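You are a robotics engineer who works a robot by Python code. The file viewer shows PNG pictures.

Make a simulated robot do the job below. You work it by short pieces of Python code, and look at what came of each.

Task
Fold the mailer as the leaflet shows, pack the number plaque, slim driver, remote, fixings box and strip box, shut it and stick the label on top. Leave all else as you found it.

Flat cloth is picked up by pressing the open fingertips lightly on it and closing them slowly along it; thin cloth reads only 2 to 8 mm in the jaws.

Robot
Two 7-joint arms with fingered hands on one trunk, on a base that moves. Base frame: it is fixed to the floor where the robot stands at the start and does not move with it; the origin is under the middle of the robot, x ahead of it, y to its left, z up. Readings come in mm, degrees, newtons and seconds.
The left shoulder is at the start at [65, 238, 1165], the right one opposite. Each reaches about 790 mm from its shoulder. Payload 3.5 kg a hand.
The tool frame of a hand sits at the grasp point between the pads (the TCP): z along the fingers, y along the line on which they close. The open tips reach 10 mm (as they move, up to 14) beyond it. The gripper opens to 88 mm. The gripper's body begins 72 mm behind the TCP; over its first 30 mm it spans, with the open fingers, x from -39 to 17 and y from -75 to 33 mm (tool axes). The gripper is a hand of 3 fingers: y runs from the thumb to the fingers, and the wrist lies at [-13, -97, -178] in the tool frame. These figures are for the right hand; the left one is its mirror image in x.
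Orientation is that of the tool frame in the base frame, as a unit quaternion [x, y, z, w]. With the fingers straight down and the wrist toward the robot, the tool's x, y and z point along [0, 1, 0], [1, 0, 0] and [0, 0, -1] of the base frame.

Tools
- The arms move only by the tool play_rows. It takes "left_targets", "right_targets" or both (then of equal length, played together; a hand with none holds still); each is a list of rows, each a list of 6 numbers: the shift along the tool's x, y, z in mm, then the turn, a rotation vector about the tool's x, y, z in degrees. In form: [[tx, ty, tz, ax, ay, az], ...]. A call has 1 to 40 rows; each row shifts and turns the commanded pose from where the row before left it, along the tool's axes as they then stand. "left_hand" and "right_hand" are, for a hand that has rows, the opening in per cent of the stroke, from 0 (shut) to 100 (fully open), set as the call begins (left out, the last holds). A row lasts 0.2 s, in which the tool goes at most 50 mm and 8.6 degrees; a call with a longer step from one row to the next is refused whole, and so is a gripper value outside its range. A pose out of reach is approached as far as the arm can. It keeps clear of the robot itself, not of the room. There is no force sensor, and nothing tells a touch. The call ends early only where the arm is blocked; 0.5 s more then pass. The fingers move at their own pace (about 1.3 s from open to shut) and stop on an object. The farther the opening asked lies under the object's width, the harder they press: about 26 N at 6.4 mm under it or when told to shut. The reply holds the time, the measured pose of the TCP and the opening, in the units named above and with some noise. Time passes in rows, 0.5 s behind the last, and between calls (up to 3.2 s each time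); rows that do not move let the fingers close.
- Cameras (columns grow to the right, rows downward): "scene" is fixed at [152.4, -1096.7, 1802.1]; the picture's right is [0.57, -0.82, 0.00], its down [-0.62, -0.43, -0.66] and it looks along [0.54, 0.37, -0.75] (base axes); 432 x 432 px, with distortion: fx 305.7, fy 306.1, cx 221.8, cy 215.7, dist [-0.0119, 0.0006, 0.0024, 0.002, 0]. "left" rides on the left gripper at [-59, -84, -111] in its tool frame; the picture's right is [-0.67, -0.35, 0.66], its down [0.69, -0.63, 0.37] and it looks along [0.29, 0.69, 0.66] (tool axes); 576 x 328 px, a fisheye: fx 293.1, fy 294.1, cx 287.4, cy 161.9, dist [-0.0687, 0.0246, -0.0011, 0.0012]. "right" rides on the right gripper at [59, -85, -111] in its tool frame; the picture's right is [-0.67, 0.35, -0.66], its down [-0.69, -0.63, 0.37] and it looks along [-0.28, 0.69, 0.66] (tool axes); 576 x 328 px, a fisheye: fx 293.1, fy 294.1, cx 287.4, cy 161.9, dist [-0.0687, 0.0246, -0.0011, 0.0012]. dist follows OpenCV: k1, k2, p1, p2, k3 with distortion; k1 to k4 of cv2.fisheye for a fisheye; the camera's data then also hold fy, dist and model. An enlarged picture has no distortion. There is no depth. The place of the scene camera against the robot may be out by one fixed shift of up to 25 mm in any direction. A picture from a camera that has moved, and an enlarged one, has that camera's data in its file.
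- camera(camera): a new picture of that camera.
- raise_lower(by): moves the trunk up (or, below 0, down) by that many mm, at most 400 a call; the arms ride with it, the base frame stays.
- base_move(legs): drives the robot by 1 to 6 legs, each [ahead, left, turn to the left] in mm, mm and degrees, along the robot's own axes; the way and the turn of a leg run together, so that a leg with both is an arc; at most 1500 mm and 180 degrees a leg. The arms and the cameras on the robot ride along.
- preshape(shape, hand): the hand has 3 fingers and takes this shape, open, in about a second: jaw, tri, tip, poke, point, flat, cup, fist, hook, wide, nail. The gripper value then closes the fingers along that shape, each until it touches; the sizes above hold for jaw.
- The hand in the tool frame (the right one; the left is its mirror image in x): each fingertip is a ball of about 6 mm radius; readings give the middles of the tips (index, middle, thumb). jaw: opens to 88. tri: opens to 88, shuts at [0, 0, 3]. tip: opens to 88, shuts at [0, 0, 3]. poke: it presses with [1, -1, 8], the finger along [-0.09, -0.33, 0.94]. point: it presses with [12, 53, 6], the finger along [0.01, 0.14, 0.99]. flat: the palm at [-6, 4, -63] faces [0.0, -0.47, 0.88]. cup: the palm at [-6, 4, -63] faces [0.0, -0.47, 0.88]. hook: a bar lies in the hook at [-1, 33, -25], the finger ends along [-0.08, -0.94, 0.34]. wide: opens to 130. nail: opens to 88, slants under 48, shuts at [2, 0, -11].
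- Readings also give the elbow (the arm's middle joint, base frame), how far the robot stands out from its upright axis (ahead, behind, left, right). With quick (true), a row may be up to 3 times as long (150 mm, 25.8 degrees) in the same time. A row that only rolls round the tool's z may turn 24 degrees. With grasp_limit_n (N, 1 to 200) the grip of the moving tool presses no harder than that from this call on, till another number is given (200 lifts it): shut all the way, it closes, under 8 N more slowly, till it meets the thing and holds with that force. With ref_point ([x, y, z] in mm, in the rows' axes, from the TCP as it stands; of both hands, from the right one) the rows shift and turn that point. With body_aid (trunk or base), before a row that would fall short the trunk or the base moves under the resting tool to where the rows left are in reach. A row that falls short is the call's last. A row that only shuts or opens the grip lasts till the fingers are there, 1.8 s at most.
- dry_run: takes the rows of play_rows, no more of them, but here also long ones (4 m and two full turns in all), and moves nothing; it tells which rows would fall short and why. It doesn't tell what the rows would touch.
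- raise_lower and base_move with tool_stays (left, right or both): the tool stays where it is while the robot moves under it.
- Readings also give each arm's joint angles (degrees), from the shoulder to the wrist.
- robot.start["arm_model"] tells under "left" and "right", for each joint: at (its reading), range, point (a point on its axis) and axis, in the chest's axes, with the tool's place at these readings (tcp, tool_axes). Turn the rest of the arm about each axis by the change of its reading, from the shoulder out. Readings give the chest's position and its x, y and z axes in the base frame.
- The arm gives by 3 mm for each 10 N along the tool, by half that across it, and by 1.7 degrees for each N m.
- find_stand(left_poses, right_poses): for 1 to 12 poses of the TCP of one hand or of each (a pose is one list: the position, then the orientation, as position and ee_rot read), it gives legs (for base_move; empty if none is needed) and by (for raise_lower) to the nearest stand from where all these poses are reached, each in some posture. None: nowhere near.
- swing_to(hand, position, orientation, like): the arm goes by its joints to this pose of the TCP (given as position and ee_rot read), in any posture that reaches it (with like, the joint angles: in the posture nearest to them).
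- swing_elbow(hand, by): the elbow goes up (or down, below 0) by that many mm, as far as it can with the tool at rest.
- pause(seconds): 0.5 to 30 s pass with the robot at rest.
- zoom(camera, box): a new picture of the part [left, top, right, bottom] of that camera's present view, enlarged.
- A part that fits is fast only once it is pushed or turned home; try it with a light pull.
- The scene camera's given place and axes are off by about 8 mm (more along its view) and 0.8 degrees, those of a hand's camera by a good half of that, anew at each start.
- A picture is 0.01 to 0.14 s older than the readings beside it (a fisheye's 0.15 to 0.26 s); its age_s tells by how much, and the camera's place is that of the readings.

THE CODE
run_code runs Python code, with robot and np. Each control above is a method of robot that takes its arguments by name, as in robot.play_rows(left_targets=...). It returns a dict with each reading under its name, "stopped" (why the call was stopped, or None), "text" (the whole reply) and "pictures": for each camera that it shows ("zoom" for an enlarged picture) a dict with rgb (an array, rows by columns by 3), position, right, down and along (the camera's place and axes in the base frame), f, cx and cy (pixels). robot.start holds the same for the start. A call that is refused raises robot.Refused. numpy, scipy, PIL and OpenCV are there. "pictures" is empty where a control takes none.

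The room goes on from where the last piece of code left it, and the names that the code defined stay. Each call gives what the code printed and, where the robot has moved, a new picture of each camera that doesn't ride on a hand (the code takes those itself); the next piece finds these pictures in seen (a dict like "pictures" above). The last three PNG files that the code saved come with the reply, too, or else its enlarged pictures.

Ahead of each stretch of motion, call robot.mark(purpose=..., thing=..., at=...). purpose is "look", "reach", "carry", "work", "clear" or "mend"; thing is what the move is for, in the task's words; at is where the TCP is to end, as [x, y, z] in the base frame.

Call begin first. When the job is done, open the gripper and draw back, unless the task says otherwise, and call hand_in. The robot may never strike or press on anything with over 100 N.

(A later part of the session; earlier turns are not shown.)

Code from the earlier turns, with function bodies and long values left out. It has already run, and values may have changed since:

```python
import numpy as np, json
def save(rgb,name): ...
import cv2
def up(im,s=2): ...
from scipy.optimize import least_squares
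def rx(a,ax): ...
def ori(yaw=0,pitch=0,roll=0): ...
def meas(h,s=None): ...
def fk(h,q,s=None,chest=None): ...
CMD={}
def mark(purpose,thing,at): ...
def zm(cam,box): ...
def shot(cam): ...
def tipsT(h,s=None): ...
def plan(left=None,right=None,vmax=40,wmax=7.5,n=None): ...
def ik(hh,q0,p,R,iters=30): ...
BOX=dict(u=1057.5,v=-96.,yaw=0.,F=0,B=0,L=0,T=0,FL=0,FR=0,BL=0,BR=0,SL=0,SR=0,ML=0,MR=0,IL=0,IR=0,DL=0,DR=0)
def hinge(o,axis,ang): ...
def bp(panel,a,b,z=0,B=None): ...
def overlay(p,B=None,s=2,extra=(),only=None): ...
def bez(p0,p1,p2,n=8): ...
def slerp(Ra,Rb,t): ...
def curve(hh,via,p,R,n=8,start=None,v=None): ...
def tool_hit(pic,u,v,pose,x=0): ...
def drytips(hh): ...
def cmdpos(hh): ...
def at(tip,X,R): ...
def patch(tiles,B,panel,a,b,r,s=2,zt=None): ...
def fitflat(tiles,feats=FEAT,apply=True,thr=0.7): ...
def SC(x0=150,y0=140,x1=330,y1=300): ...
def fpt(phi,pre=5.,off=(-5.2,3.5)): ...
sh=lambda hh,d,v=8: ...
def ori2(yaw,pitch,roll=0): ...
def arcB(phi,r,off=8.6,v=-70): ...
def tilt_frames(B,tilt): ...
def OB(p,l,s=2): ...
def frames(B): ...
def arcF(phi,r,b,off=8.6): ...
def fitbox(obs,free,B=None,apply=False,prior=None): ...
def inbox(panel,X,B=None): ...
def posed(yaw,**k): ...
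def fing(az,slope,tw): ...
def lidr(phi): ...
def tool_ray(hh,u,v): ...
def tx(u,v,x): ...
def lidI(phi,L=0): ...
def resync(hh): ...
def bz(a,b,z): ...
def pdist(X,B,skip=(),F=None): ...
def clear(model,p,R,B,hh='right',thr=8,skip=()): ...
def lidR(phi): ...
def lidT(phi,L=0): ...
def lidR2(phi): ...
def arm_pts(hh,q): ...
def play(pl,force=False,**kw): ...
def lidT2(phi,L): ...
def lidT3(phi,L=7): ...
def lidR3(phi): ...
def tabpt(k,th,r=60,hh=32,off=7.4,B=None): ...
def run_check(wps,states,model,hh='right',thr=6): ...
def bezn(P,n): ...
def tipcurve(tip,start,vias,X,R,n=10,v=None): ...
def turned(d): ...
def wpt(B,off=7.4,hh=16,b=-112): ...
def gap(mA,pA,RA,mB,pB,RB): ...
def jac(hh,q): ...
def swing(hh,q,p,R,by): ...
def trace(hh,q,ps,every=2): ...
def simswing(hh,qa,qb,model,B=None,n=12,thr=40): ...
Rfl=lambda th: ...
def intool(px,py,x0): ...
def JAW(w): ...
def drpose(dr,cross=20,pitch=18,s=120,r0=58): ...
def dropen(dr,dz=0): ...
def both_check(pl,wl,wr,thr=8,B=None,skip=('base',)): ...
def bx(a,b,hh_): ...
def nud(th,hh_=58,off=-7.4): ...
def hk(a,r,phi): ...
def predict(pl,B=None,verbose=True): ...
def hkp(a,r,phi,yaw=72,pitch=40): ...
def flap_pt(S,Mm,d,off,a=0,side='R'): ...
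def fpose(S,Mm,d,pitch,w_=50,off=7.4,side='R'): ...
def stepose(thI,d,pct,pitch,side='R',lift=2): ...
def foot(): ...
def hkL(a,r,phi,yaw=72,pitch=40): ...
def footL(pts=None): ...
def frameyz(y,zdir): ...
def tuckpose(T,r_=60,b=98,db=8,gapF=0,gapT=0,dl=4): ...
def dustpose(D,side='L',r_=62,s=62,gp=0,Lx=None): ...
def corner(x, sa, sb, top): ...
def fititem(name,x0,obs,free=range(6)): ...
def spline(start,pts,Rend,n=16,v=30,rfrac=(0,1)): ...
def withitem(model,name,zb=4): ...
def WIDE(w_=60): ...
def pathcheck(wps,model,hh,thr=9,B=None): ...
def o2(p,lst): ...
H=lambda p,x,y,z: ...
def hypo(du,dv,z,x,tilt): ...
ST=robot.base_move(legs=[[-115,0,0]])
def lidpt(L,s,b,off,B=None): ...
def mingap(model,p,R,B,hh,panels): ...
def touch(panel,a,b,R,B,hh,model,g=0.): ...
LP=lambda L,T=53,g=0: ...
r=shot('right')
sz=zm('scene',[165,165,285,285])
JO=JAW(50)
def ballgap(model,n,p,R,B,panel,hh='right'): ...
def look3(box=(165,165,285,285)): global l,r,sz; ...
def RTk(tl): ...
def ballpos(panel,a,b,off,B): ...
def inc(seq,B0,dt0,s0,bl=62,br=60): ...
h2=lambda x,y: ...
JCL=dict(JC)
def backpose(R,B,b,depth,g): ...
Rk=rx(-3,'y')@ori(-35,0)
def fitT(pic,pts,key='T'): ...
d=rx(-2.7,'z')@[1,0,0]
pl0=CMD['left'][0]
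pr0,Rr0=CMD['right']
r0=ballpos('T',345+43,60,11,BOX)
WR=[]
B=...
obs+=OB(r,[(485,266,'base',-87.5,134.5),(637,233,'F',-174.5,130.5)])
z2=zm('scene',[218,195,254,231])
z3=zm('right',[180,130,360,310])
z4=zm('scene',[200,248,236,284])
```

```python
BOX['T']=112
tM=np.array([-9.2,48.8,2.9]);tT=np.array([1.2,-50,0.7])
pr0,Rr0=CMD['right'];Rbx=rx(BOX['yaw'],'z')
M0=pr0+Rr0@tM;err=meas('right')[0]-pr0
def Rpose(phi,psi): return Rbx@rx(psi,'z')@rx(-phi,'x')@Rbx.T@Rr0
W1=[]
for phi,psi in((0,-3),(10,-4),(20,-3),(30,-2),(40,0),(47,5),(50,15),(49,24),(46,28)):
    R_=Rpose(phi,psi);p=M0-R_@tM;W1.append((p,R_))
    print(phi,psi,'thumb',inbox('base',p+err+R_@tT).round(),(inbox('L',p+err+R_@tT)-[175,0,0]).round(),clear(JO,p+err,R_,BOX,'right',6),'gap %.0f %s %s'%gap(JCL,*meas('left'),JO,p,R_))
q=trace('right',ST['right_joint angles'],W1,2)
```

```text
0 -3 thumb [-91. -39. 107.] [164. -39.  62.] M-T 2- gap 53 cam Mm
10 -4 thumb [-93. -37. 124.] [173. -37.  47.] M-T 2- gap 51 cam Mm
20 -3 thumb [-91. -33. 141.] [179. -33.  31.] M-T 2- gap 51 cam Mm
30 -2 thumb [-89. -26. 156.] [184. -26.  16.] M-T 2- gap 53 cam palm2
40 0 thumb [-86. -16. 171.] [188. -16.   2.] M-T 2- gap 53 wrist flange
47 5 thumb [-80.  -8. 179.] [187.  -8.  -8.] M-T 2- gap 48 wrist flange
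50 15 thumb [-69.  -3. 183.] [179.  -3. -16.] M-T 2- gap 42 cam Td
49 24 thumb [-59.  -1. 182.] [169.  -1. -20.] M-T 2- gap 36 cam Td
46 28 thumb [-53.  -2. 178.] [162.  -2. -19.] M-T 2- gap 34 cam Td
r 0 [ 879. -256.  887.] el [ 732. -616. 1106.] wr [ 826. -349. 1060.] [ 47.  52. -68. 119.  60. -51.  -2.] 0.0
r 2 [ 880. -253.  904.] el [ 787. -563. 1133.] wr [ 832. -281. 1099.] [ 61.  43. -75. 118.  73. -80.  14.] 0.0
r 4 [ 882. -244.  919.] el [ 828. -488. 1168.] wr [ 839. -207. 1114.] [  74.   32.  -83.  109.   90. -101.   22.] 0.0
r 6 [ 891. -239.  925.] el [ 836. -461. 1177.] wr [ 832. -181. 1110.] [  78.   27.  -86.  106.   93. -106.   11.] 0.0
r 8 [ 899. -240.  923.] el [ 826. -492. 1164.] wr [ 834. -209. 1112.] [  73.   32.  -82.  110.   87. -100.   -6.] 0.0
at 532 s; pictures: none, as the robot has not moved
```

```python
JO2=dict(JO,body=([-25,-10,-87],14),body2=([-25,-50,-95],14))
W1=[]
for phi,psi in((1,-3),(10,-4),(20,-3),(30,-2),(40,0),(46,5),(48.5,15),(47,25),(43,32),(38,34)):
    R_=Rpose(phi,psi);p=M0-R_@tM;W1.append((p,R_))
    print(phi,psi,'thumb',inbox('base',p+err+R_@tT).round(),(inbox('L',p+err+R_@tT)-[175,0,0]).round(),clear(JO2,p+err,R_,BOX,'right',8),'gap %.0f %s %s'%gap(JCL,*meas('left'),JO2,p,R_))
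W2=[];BS=[];x0=[38,34,0]
for L,T,off in((63,111,10),(66,109,10),(69,106,11),(73,101,13),(78,96,15),(83,92,16)):
    B=dict(BOX,L=L,T=T);Xt=bp('L',175+150,-12,-10.5,B)
    def pose(x): R_=Rpose(x[0],x[1]);return Xt-R_@tT,R_
    def f(x):
        p,R_=pose(x);X=p+R_@tM;return [inbox('T',X,B)[2]+off,inbox('base',X,B)[2]-108]
    s_=least_squares(f,x0[:2]);x0=s_.x;p,R_=pose(x0);W2.append((p-err,R_));BS.append(B)
    print(L,x0.round(),'M',inbox('base',p+R_@tM).round(),'tip',inbox('base',bp('T',425,0,0,B)).round(),clear(JO2,p,R_,B,'right',6),'gap %.0f %s %s'%gap(JCL,*meas('left'),JO2,p,R_))
q=trace('right',ST['right_joint angles'],W1+W2,3)
```

```text
1 -3 thumb [-91. -39. 109.] [165. -39.  60.] M-T 2-, T-T 8-, Md-T 7- gap 53 cam Mm
10 -4 thumb [-93. -37. 124.] [173. -37.  47.] M-T 2-, Md-T 6- gap 50 cam body
20 -3 thumb [-91. -33. 141.] [179. -33.  31.] M-T 2-, Md-T 6- gap 44 cam body
30 -2 thumb [-89. -26. 156.] [184. -26.  16.] M-T 2-, Md-T 6- gap 42 cam body
40 0 thumb [-86. -16. 171.] [188. -16.   2.] M-T 2-, Md-T 6- gap 44 cam body
46 5 thumb [-80.  -9. 178.] [186.  -9.  -7.] M-T 2-, T-T 8-, Md-T 8- gap 49 wrist flange
48.5 15 thumb [-69.  -4. 181.] [177.  -4. -15.] M-T 2- gap 43 cam Td
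47 25 thumb [-57.  -3. 179.] [166.  -3. -18.] M-T 2- gap 36 cam Td
43 32 thumb [-47.  -3. 175.] [155.  -3. -19.] M-T 2- gap 33 cam Td
38 34 thumb [-42.  -7. 168.] [147.  -7. -15.] I-F 8-, M-T 2-, T-L 7- gap 35 cam Td
63 [32. 28.] M [-85.  64. 108.] tip [-76.   0.  80.] M-T 3-, T-L 3- gap 43 cam Td
66 [27. 25.] M [-87.  69. 108.] tip [-79.   0.  72.] M-T 3-, T-L 2- gap 43 cam body
69 [23. 25.] M [-91.  72. 108.] tip [-82.   0.  63.] M-T 4-, T-L 2- gap 43 cam body
73 [17. 25.] M [-96.  76. 108.] tip [-87.  -0.  52.] T-L 2- gap 44 cam body
78 [ 9. 24.] M [-100.   79.  108.] tip [-90.  -0.  38.] T-L 2- gap 43 cam body
83 [ 2. 23.] M [-102.   80.  108.] tip [-90.   0.  23.] T-L 2- gap 43 cam body
r 0 [ 879. -256.  888.] el [ 735. -614. 1107.] wr [ 827. -346. 1062.] [ 48.  52. -69. 119.  61. -53.  -1.] 0.0
r 3 [ 881. -249.  912.] el [ 811. -527. 1151.] wr [ 836. -244. 1110.] [ 68.  38. -79. 114.  81. -91.  19.] 0.0
r 6 [ 891. -240.  924.] el [ 834. -467. 1175.] wr [ 833. -187. 1111.] [  77.   28.  -85.  107.   92. -105.   10.] 0.0
r 9 [ 905. -243.  918.] el [ 813. -524. 1152.] wr [ 852. -242. 1113.] [ 68.  37. -77. 111.  85. -91. -22.] 0.0
r 12 [ 894. -238.  908.] el [ 791. -553. 1129.] wr [ 862. -276. 1104.] [ 61.  41. -71. 112.  85. -79. -23.] 0.0
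r 15 [ 884. -234.  890.] el [ 747. -591. 1094.] wr [ 875. -335. 1066.] [ 48.  46. -62. 109.  93. -60. -45.] 0.0
at 532 s; pictures: none, as the robot has not moved
```

```python
mark('work','mailer lid',W1[-1][0])
play(plan(right=W1[:9],wmax=7))
print(ST['right_fingertips'])
look3((170,165,290,285))
```

```text
right pred q [ 71.6  34.5 -80.7 110.9  85.3 -95.3 -14.2] elbow [ 821.8 -505.8 1161.2] vrange -607.0 -467.0 zmin 1111.0 err 0.0 forearm gap 110 L
DRY n=12: every row is in reach
left [1064.  -217.4  858.7] [-35.1   2.5   1.7] w 0.0 jaw  err(meas-cmd) [2.9 0.1 5.7] [-0.  -0.1 -0. ] 
    elbow [ 794.    65.3 1077.7] q [58.4, 15.8, -59.1, 65.0, 52.3, -56.6, 40.7]
right [ 904.2 -240.4  920.5] [126.1 -44.  -17. ] w 82.3 wide  err(meas-cmd) [ 1.9  0.5 -0.4] [-0.  -0.1  0.2] 
    elbow [ 822.4 -503.1 1163.4] q [72.2, 33.9, -81.0, 111.1, 85.6, -95.6, -13.4]
t 535.0 base [ 495.  -190.2] 0.0 chest [ 485.9 -187.5 1232.7] [-307.0, 147.0] [607.0, 263.0, 323.0, 377.0]
[[5.0, 47.6, 2.6], [-9.8, 51.2, 3.1], [-0.1, -50.2, 0.7]]
at 535 s; pictures: scene, b.png, c.png, a.png
```

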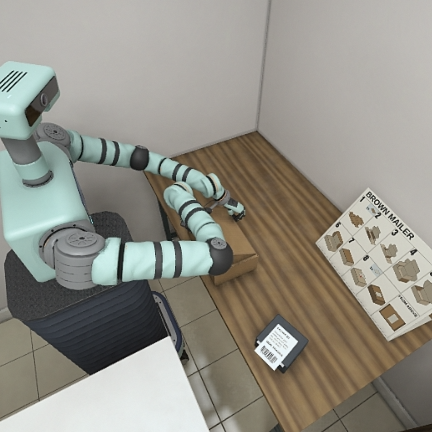

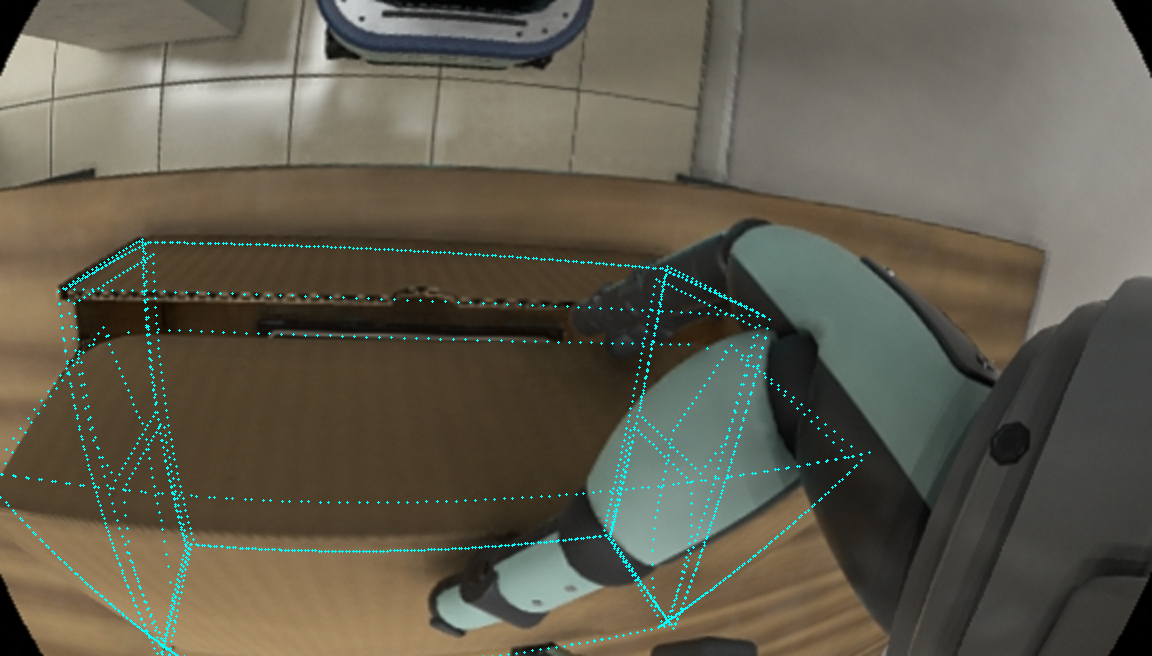

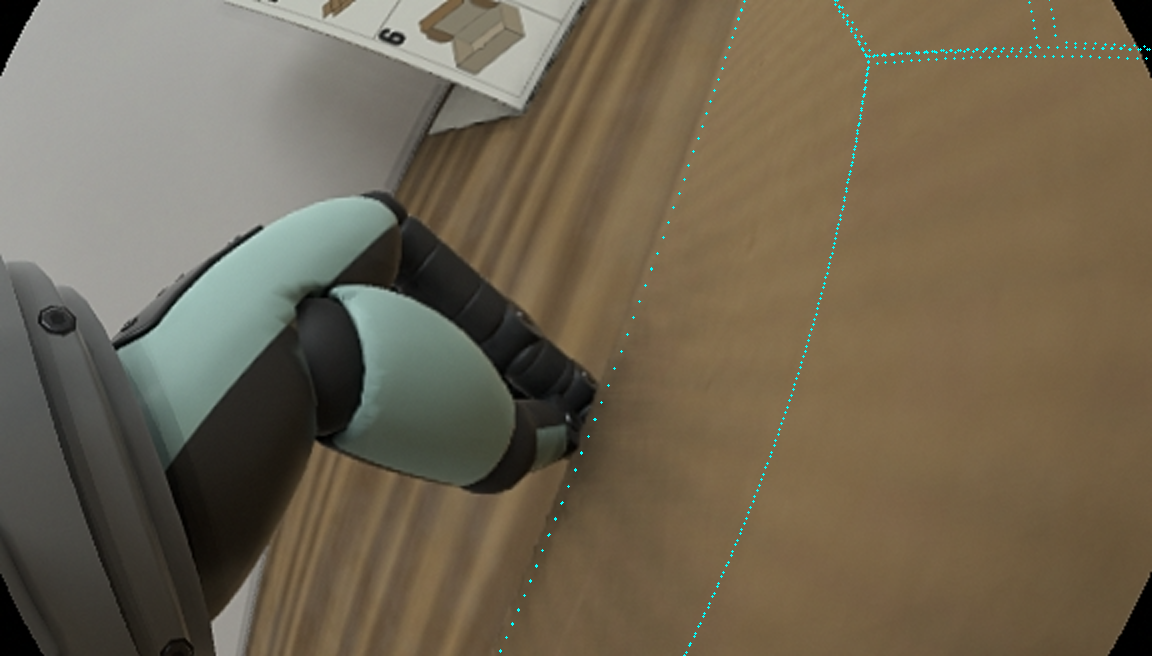

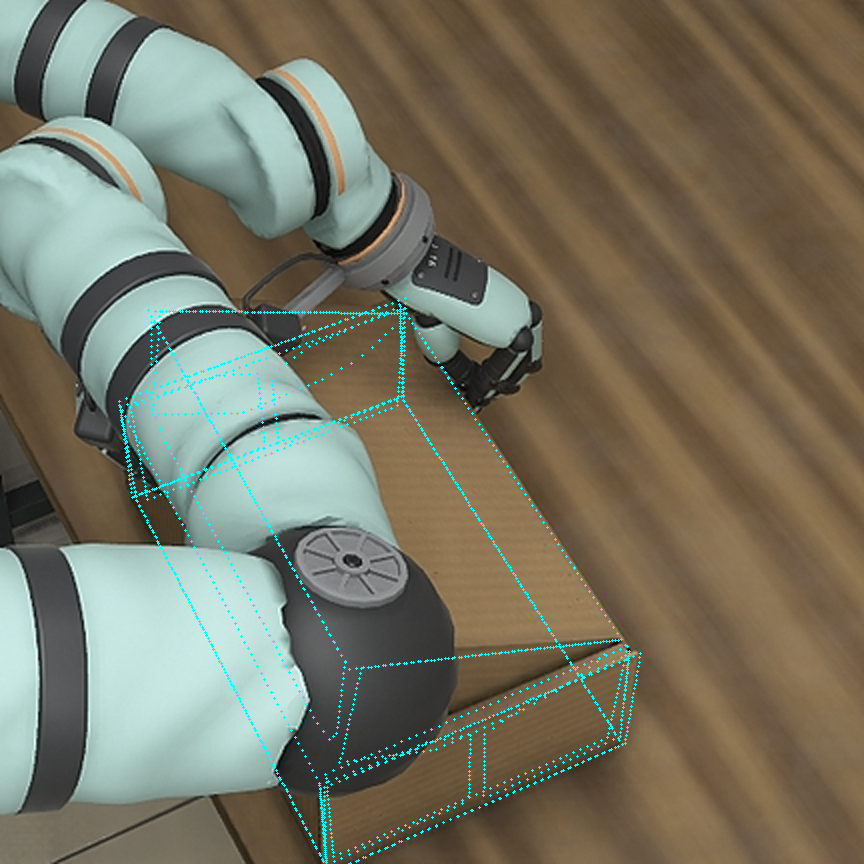

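```python
w=[(W1[9][0],W1[9][1],5)]+[(p,R_,5,1.5) for p,R_ in W2[:5]]
play(plan(right=w,wmax=4))
print(ST['right_fingertips'])
BOX.update(BS[4]);look3((170,165,290,285))
```

```text
right pred q [ 53.2  44.9 -66.  110.9  88.2 -65.5 -36.1] elbow [ 764.2 -580.3 1109.2] vrange -580.0 -519.0 zmin 1109.0 err 0.001 forearm gap 102 L
DRY n=10: every row is in reach
left [1061.6 -216.9  855.5] [-35.1   2.4   1.7] w 0.0 jaw  err(meas-cmd) [0.5 0.6 2.5] [-0.   0.1 -0. ] 
    elbow [ 792.    63.1 1072.6] q [58.0, 15.8, -59.3, 65.0, 51.9, -56.3, 40.8]
right [ 886.6 -233.5  897.2] [116.5 -10.7 -20.3] w 89.2 wide  err(meas-cmd) [0.8 1.3 0.5] [-0.2 -0.1  0.1] 
    elbow [ 767.3 -580.9 1108.7] q [53.9, 44.4, -66.7, 111.3, 87.5, -65.8, -34.7]
t 537.5 base [ 495.  -190.2] 0.0 chest [ 486.3 -187.8 1232.6] [-307.0, 147.0] [606.0, 263.0, 323.0, 456.0]
[[5.0, 47.6, 2.6], [-8.7, 49.8, 2.7], [2.1, -48.0, 0.5]]
at 539 s; pictures: scene, b.png, c.png, a.png
```

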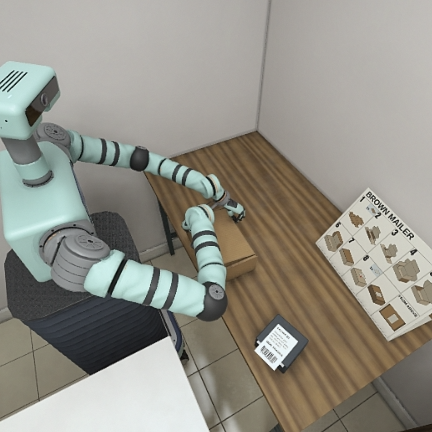

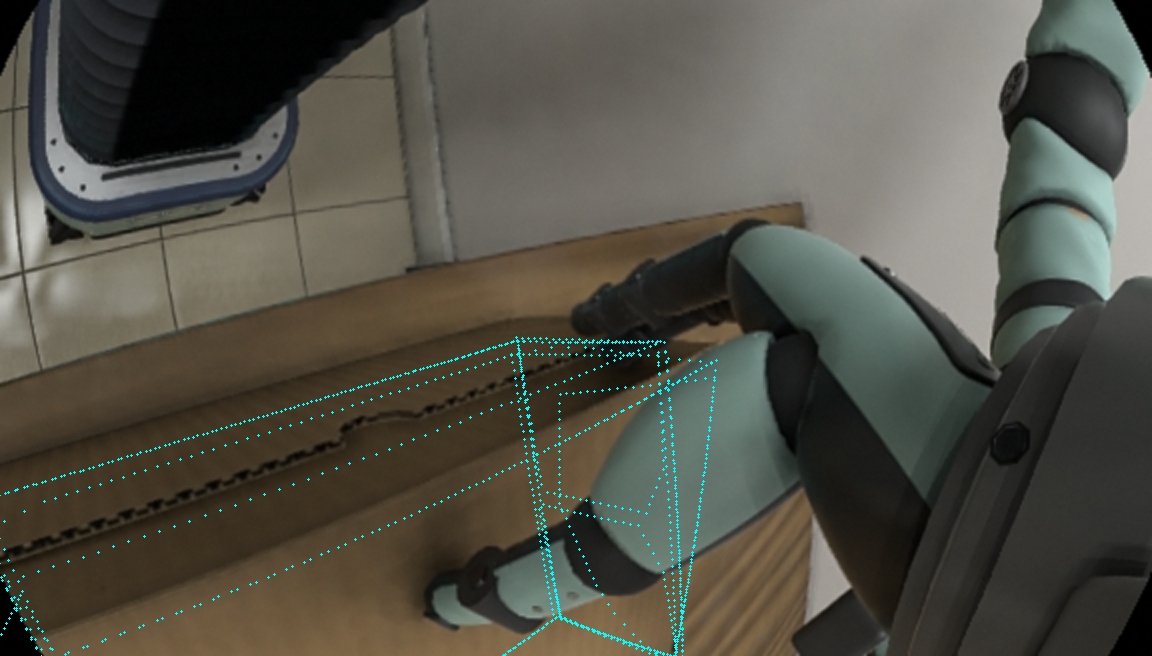

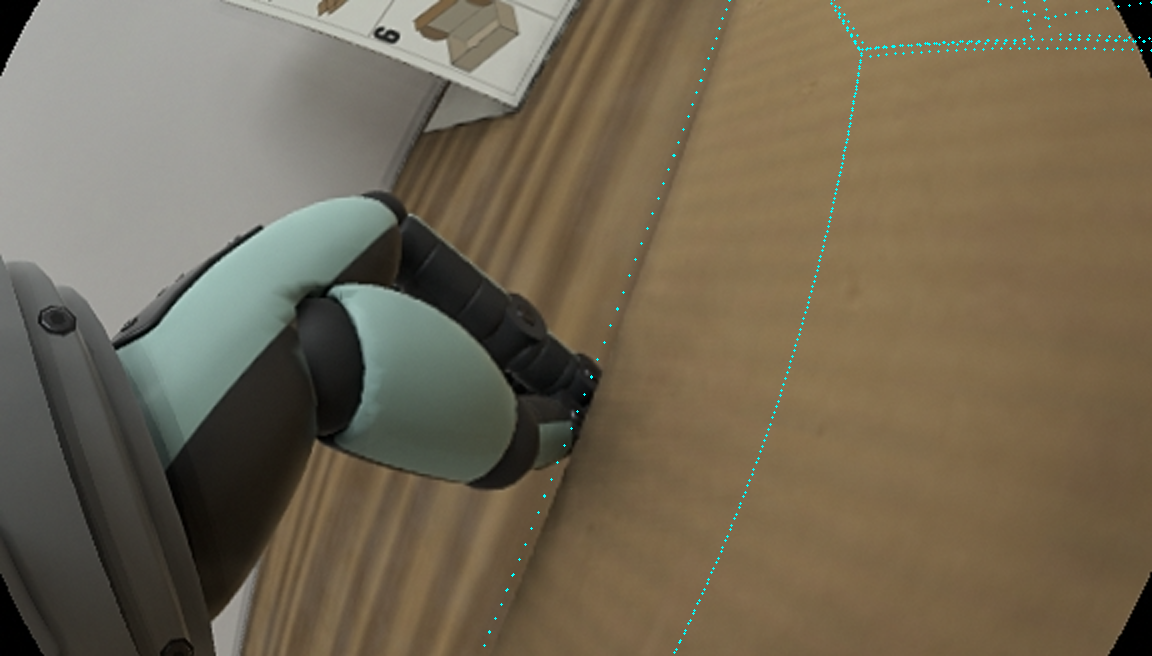

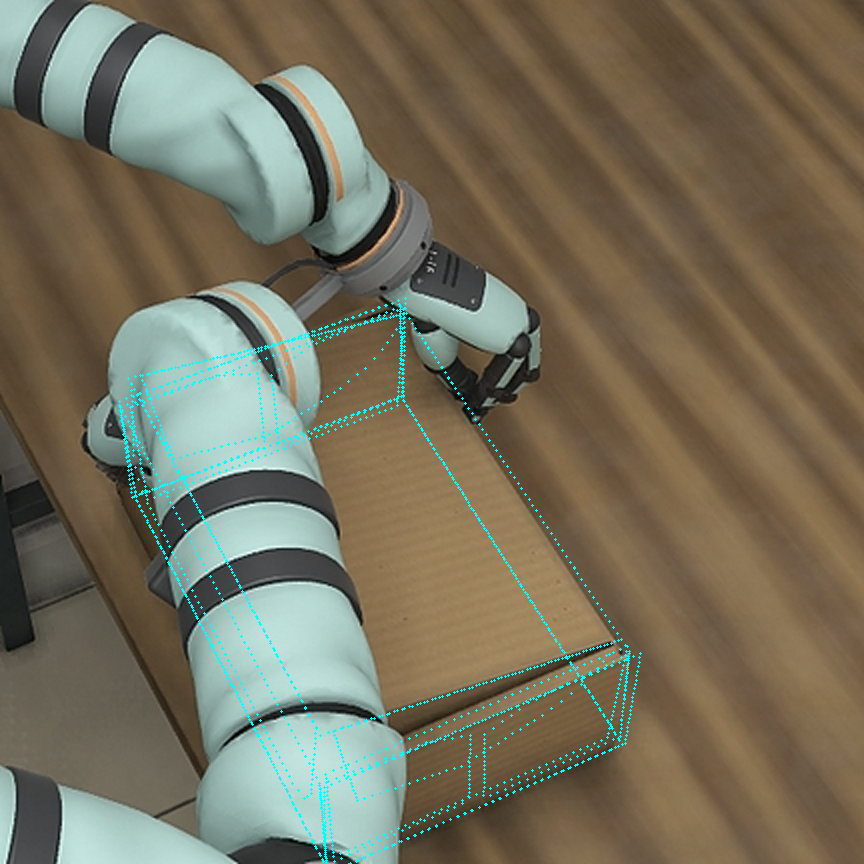

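```python
BOX.update(u=962.5,yaw=-1.5)
p,R_=CMD['right'];Xt0=p+R_@tT;print(Xt0,inbox('base',Xt0))
W3=[]
for phi,psi,z,du in((3,24,895,-1),(-3,24,884,-2),(-7,24,875,-2)):
    R_=Rpose(phi,psi);X=np.array([Xt0[0]+du,Xt0[1],z]);W3.append((X-R_@tT,R_,5,2));print(inbox('base',W3[-1][0]+R_@tM).round(),clear(JO2,W3[-1][0],R_,dict(BOX,L=88,T=90),'right',8),'gap %.0f %s %s'%gap(JCL,*meas('left'),JO2,W3[-1][0],R_))
mark('work','mailer lid',W3[-1][0])
play(plan(right=W3+[W3[-1][:3]+(5,)],wmax=4))
print(ST['right_fingertips'],tipsT('right'))
BOX.update(L=88,T=90);look3((170,165,290,285))
```

```text
[ 907.  -279.4  904.7] [-55.2 -12.2 124.2]
[-93.  80. 109.]  gap 39 cam body
[-94.  80. 109.] T-L 6- gap 39 cam body
[-94.  79. 106.] T-L -3- gap 40 cam body
right pred q [ 43.6  46.3 -59.7 104.7 103.5 -54.4 -60.3] elbow [ 730.9 -598.5 1080.8] vrange -598.0 -586.0 zmin 1081.0 err 0.0 forearm gap 105 L
DRY n=11: every row is in reach
left [1063.2 -217.6  853.7] [-35.1   2.4   1.7] w 0.0 jaw  err(meas-cmd) [ 2.1 -0.1  0.7] [-0.   0.1 -0. ] 
    elbow [ 792.9   60.7 1073.2] q [58.0, 15.7, -59.3, 64.9, 51.8, -56.3, 40.8]
right [ 883.  -233.7  882.1] [116.3   5.6 -21.5] w 76.2 wide  err(meas-cmd) [-0.8  0.8  0.9] [-0.3 -0.1 -0. ] 
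    elbow [ 731.  -599.7 1080.4] q [43.9, 46.1, -60.0, 105.6, 101.7, -54.3, -58.4]
t 541.7 base [ 495.  -190.2] 0.0 chest [ 486.3 -187.9 1232.6] [-307.0, 147.0] [606.0, 263.0, 322.0, 482.0]
[[5.0, 47.6, 2.6], [-8.7, 49.8, 2.7], [1.0, -44.1, 1.4]] [[ 858.5 -192.5  882.5]
 [ 869.2 -185.3  887.6]
 [ 902.  -273.1  876.1]]
at 543 s; pictures: scene, b.png, c.png, a.png
```

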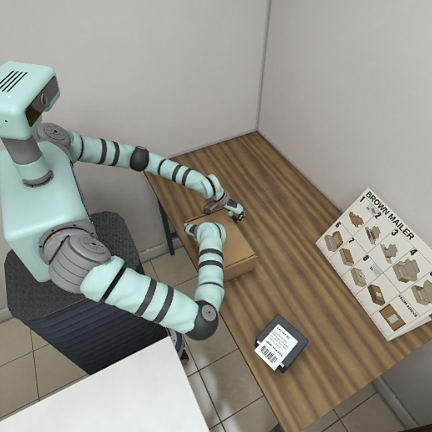

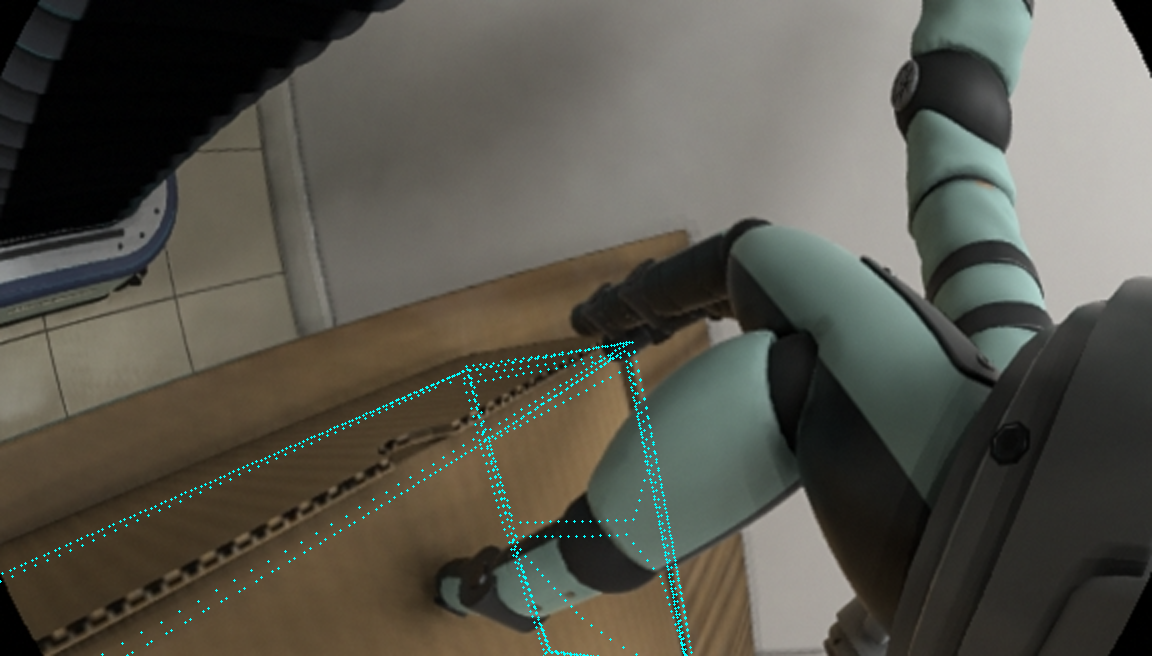

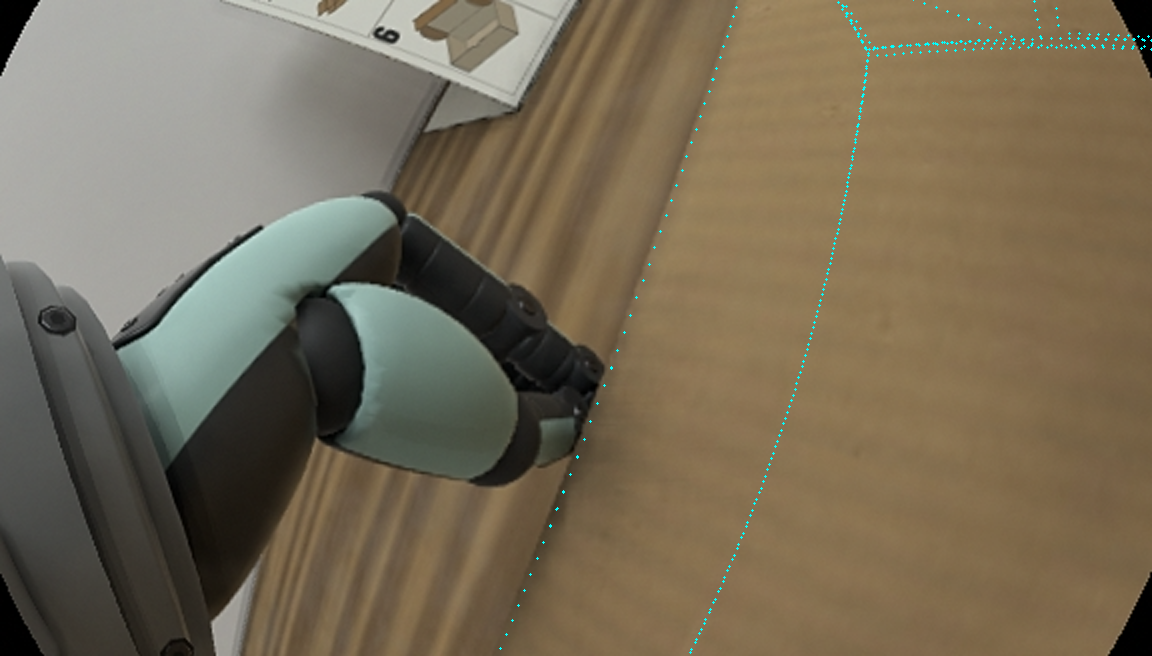

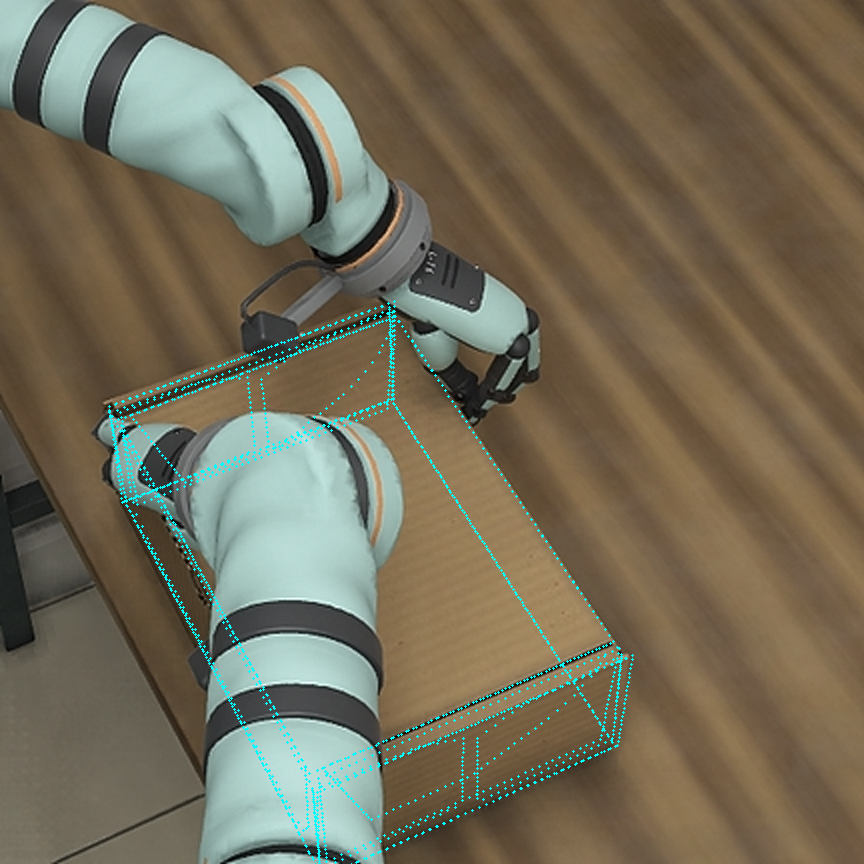

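```python
p,R_=CMD['right'];pl0=CMD['left'][0]
mark('clear','mailer lid',p+[0,0,30])
play(plan(left=[(pl0+[8,0,6],Rk,6),(pl0+[9,0,42],Rk,14)],right=[(p+[0,0,8],R_,5),(p+[-3,-5,32],R_,10)]))
print(ST['right_fingertips'])
look3((170,175,290,295))
```

```text
left pred q [ 61.4  16.9 -57.5  66.9  56.4 -61.2  41.4] elbow [ 803.1   66.6 1092.1] vrange 57.0 67.0 zmin 1077.0 err 0.001 forearm gap 125 SL
right pred q [ 45.8  49.6 -58.6 109.5 105.  -55.8 -55.9] elbow [ 734.4 -609.6 1098.7] vrange -610.0 -599.0 zmin 1083.0 err 0.0 forearm gap 136 SR
DRY n=5: every row is in reach
left [1071.4 -217.7  894.8] [-35.1   2.4   1.8] w 0.0 jaw  err(meas-cmd) [ 1.3 -0.2 -0.2] [ 0.1 -0.  -0. ] 
    elbow [ 806.3   67.7 1096.5] q [62.0, 18.0, -58.8, 68.2, 57.0, -61.1, 42.7]
right [ 880.2 -239.6  912.4] [116.2   5.7 -21.6] w 80.0 wide  err(meas-cmd) [-0.5 -0.1 -0.8] [-0.1 -0.2 -0.1] 
    elbow [ 736.9 -608.2 1098.6] q [46.1, 49.5, -59.0, 110.6, 103.3, -55.6, -54.0]
t 544.7 base [ 495.  -190.2] 0.0 chest [ 486.4 -189.4 1231.8] [-307.0, 147.0] [615.0, 263.0, 328.0, 492.0]
[[5.0, 47.6, 2.6], [-8.7, 49.8, 2.7], [0.2, -50.6, 1.1]]
at 546 s; pictures: scene, b.png, c.png, a.png
```

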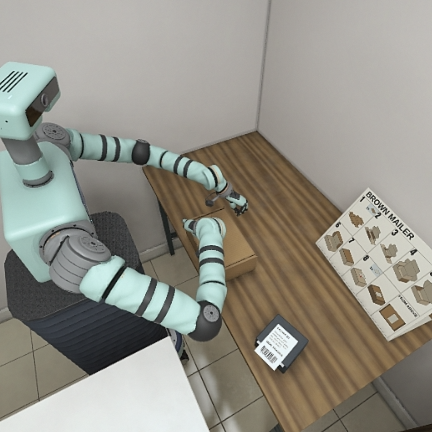

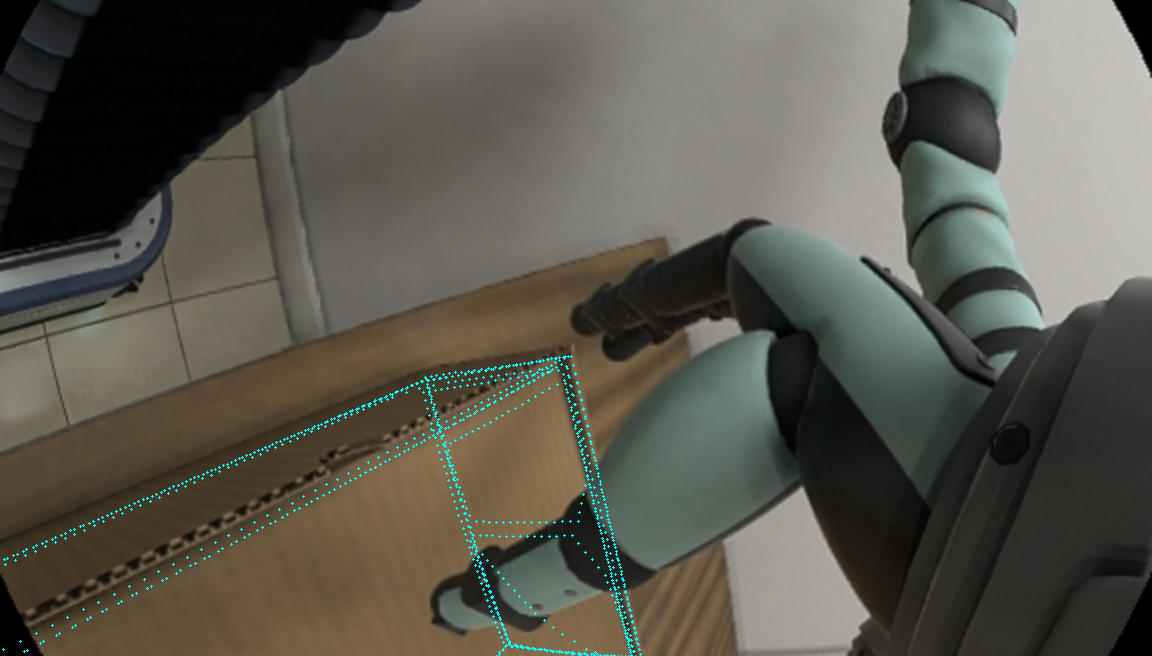

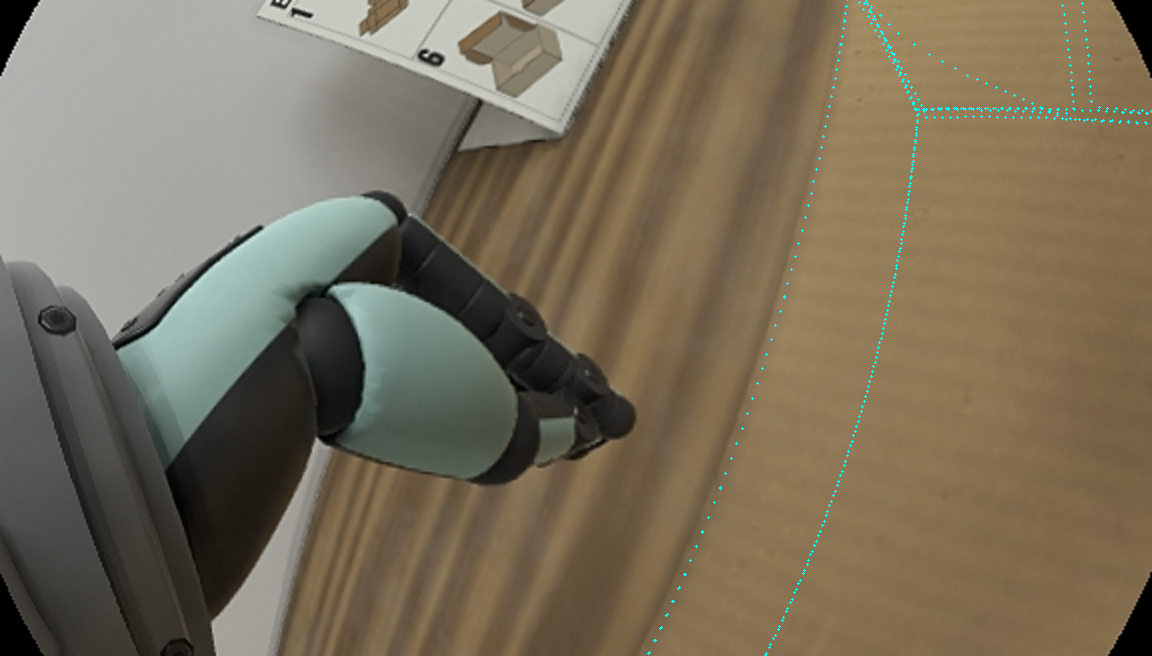

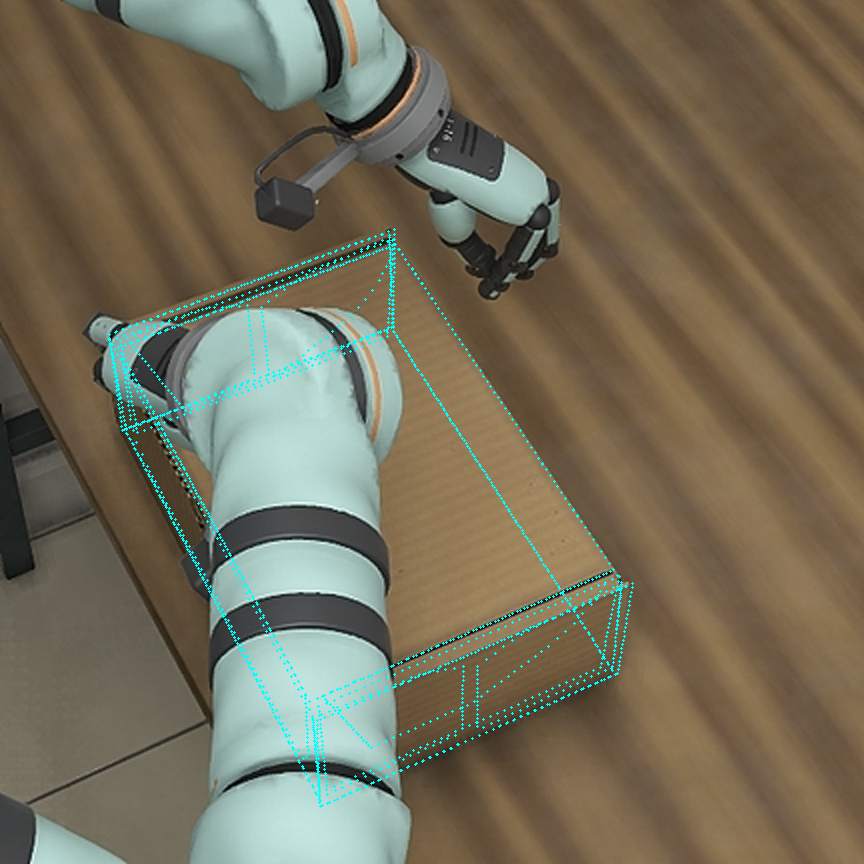

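```python
LC=np.array([876.8,-709.6,855.2]);LY=16.9;ld=rx(LY,'z')@[1,0,0];lt=rx(LY,'z')@[0,1,0]
def RU(yaw,dl): return ori(180+yaw,-(90-dl))
tip0=np.array([0,0,3.])
def cabgap(q,p,R):
    P=fk('right',q)[0];X=np.array([P[3]+(P[5]-P[3])*t for t in np.linspace(0,1,8)]+[P[6],p+R@np.array([62,-92,-118])])
    return (np.linalg.norm(np.maximum(X-[662,-530,950],0),axis=1)-np.array([58]*8+[45,22])).min()
for yw,dl in((10,12),(0,12),(-15,10),(-15,15)):
    Rg=RU(yw,dl);pg=at(tip0,LC+ld*13,Rg);Rh=RU(yw,dl+10);ph=pg-ld*24+[0,0,24]+lt*10
    wr=spline(CMD['right'],[(880,-330,945),(875,-480,950),(865,-620,920),ph],Rh,n=20,v=34,rfrac=(0,0.85))+[(pg,Rg)]
    q=ST['right_joint angles'];g=[]
    for i,w in enumerate(wr):
        q,e=ik('right',q,w[0],w[1]);g.append(cabgap(q,w[0],w[1]))
        if i%5==0 or i>=19:P=fk('right',q)[0];print(i,w[0].round(),'el',P[3].round(),'wr',P[5].round(),q.round(),round(e,2))
    print(yw,dl,np.round(g))
```

```text
0 [ 881. -262.  924.] el [ 732. -624. 1114.] wr [ 880. -379. 1090.] [ 47.  53. -58. 113. 106. -59. -57.] 0.0
5 [ 879. -378.  948.] el [ 686. -683. 1177.] wr [ 849. -451. 1135.] [ 45.  72. -55. 124. 104. -67. -73.] 0.0
10 [ 874. -499.  949.] el [ 608. -720. 1238.] wr [ 801. -534. 1135.] [  32.   91.  -51.  129.   92.  -58. -101.] 0.0
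15 [ 865. -617.  921.] el [ 561. -724. 1283.] wr [ 745. -629. 1084.] [  13.  104.  -52.  123.   57.  -27. -122.] 0.0
19 [ 860. -704.  880.] el [ 564. -726. 1269.] wr [ 732. -714. 1036.] [  20.  101.  -69.  106.   65.   -6. -151.] 0.0
20 [ 886. -706.  856.] el [ 545. -728. 1205.] wr [ 733. -721.  988.] [  -0.   89.  -46.   97.   25.   -1. -122.] 0.0
10 12 [121. 133. 145. 154. 162. 168. 173. 176. 177. 168. 158. 147. 135. 122. 108.  94.  79.  73.  63.  53.  22.]
0 [ 881. -262.  924.] el [ 733. -624. 1115.] wr [ 880. -378. 1090.] [ 47.  53. -59. 113. 105. -59. -56.] 0.0
5 [ 879. -378.  948.] el [ 691. -681. 1179.] wr [ 849. -445. 1137.] [ 47.  72. -57. 124. 103. -67. -67.] 0.0
10 [ 874. -499.  949.] el [ 617. -718. 1236.] wr [ 802. -521. 1137.] [ 36.  90. -54. 131.  89. -61. -89.] 0.0
15 [ 865. -616.  921.] el [ 566. -724. 1276.] wr [ 746. -608. 1085.] [  17.  102.  -55.  126.   50.  -36. -101.] 0.0
19 [ 860. -703.  880.] el [ 559. -727. 1263.] wr [ 732. -691. 1036.] [  12.  100.  -59.  110.   36.  -16. -109.] 0.0
20 [ 886. -706.  856.] el [ 545. -728. 1203.] wr [ 733. -693.  988.] [  0.  89. -46. 102.   4. -15. -87.] 0.0
0 12 [122. 135. 147. 156. 165. 171. 176. 179. 180. 171. 161. 149. 137. 123. 109.  95.  80.  73.  63.  53.  22.]
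0 [ 881. -262.  924.] el [ 734. -624. 1116.] wr [ 879. -377. 1091.] [ 48.  53. -59. 113. 104. -58. -54.] 0.0
5 [ 879. -378.  948.] el [ 698. -678. 1182.] wr [ 847. -436. 1139.] [ 49.  71. -59. 125. 100. -68. -58.] 0.0
10 [ 874. -499.  949.] el [ 631. -714. 1232.] wr [ 801. -502. 1139.] [ 41.  88. -58. 132.  84. -67. -70.] 0.0
15 [ 865. -616.  921.] el [ 578. -725. 1259.] wr [ 748. -576. 1082.] [ 24.  98. -60. 130.  45. -52. -76.] 0.0
19 [ 861. -702.  880.] el [ 566. -727. 1253.] wr [ 735. -656. 1032.] [ 16.  98. -63. 115.  26. -33. -77.] 0.0
20 [ 886. -705.  856.] el [ 564. -726. 1199.] wr [ 737. -652.  982.] [ 10.  88. -57. 107.   4. -36. -63.] 0.0
-15 10 [123. 137. 150. 160. 169. 175. 178. 176. 175. 174. 164. 151. 138. 124. 110.  95.  80.  71.  61.  51.  23.]
0 [ 881. -262.  924.] el [ 734. -624. 1116.] wr [ 880. -377. 1091.] [ 48.  53. -59. 113. 105. -59. -55.] 0.0
5 [ 879. -378.  948.] el [ 698. -677. 1182.] wr [ 853. -439. 1139.] [ 49.  71. -59. 124. 103. -69. -60.] 0.0
10 [ 874. -498.  949.] el [ 634. -713. 1232.] wr [ 812. -506. 1142.] [ 42.  88. -57. 130.  90. -68. -74.] 0.0
15 [ 865. -616.  921.] el [ 581. -724. 1262.] wr [ 761. -579. 1091.] [ 26.  98. -59. 128.  56. -52. -84.] 0.0
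19 [ 861. -702.  880.] el [ 569. -726. 1258.] wr [ 748. -659. 1043.] [ 19.  99. -63. 114.  42. -33. -92.] 0.0
20 [ 886. -705.  856.] el [ 569. -726. 1209.] wr [ 748. -655.  996.] [ 13.  90. -58. 107.  17. -34. -74.] 0.0
-15 15 [122. 137. 150. 160. 168. 175. 181. 181. 181. 180. 171. 159. 147. 134. 121. 107.  93.  87.  78.  69.  39.]
at 546 s; pictures: none, as the robot has not moved
```

```python
Hm=cv2.getPerspectiveTransform(np.float32([(267,294),(386,208),(567,434),(439,518)]),np.float32([(-89,134.8),(88,134.8),(88,-134.8),(-89,-134.8)]))
print(cv2.perspectiveTransform(np.float32([[(359,374),(441,319),(492,383),(409,438)]]),Hm).round(1))
Rg=RU(-8,12);pg=at(tip0,LC+ld*13,Rg);Rh=RU(-8,20);ph=pg-ld*26+[0,0,24]+lt*8
wr=spline(CMD['right'],[(880,-330,940),(875,-480,942),(865,-620,915),ph],Rh,n=20,v=34,rfrac=(0,0.85))
Rw2=ori(-45,0)
wl=spline(CMD['left'],[(1050,-190,905),(1010,-150,912)],Rw2,n=6,v=6)
print(pathcheck(wr,JO2,'right',9),pathcheck(wl,JAW(15),'left',9))
mark('reach','label',pg)
play(plan(left=wl,right=wr),left_hand=20,right_hand=32)
print(ST['right_fingertips'],tipsT('right'),ST['left_fingertips'])
LCORN=[np.array(x) for x in((865.7,-673.1,855.2),(887.8,-746.2,855.2),(997.4,-712.9,855.2),(975.1,-640.1,855.2))]
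r=shot('right');save(overlay(r,extra=LCORN),'b.png')
l=shot('left');save(overlay(l),'c.png')
sz=zm('scene',[170,175,290,295]);save(overlay(sz),'a.png')
```

```text
[[[-59.7  19.3]
  [ 57.2  17.8]
  [ 57.3 -58.3]
  [-59.2 -57.5]]]
0 0
left pred q [ 56.   34.6 -57.9  90.5  69.4 -65.1  35.3] elbow [ 782.9  160.8 1097.4] vrange 74.0 161.0 zmin 1095.0 err 0.0 forearm gap 162 SL
right pred q [ 11.4  99.3 -59.1 112.4  23.3 -24.3 -85.9] elbow [ 559.1 -727.3 1257.7] vrange -727.0 -627.0 zmin 1118.0 err 0.0 forearm gap 184 SR
cabinet gap [124. 140. 153. 163. 170. 174. 172. 167. 152. 137. 120. 103.  85.  69.  59.  47.]
DRY n=16: every row is in reach
left [1010.9 -150.7  910.7] [-44.8   0.2  -0.3] w 15.6 jaw  err(meas-cmd) [ 0.9 -0.7 -1.3] [-0.3  0.   0.2] 
    elbow [ 779.7  160.6 1099.5] q [55.6, 34.9, -57.5, 91.1, 69.1, -65.1, 35.6]
right [ 858.9 -704.7  880.4] [171.8 -69.9  -0.5] w 41.4 wide  err(meas-cmd) [-0.3  0.6  0.6] [0.2 0.1 0.2] 
    elbow [ 558.4 -728.1 1262.8] q [12.0, 100.1, -59.9, 113.5, 22.3, -24.5, -84.5]
t 550.3 base [ 495.  -190.2] 0.0 chest [ 484.5 -189.6 1230.8] [-307.0, 147.0] [561.0, 263.0, 418.0, 605.0]
[[5.5, 27.1, 4.3], [-9.5, 26.7, 3.3], [-0.5, -26.9, 3.2]] [[ 852.9 -709.3  853.5]
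 [ 854.1 -694.4  854.2]
 [ 871.1 -705.9  904.6]] [[-5.0, 15.0, 3.2], [10.4, 14.6, 3.9], [-0.2, -15.0, 2.5]]
at 550 s; pictures: scene, b.png, c.png, a.png
```

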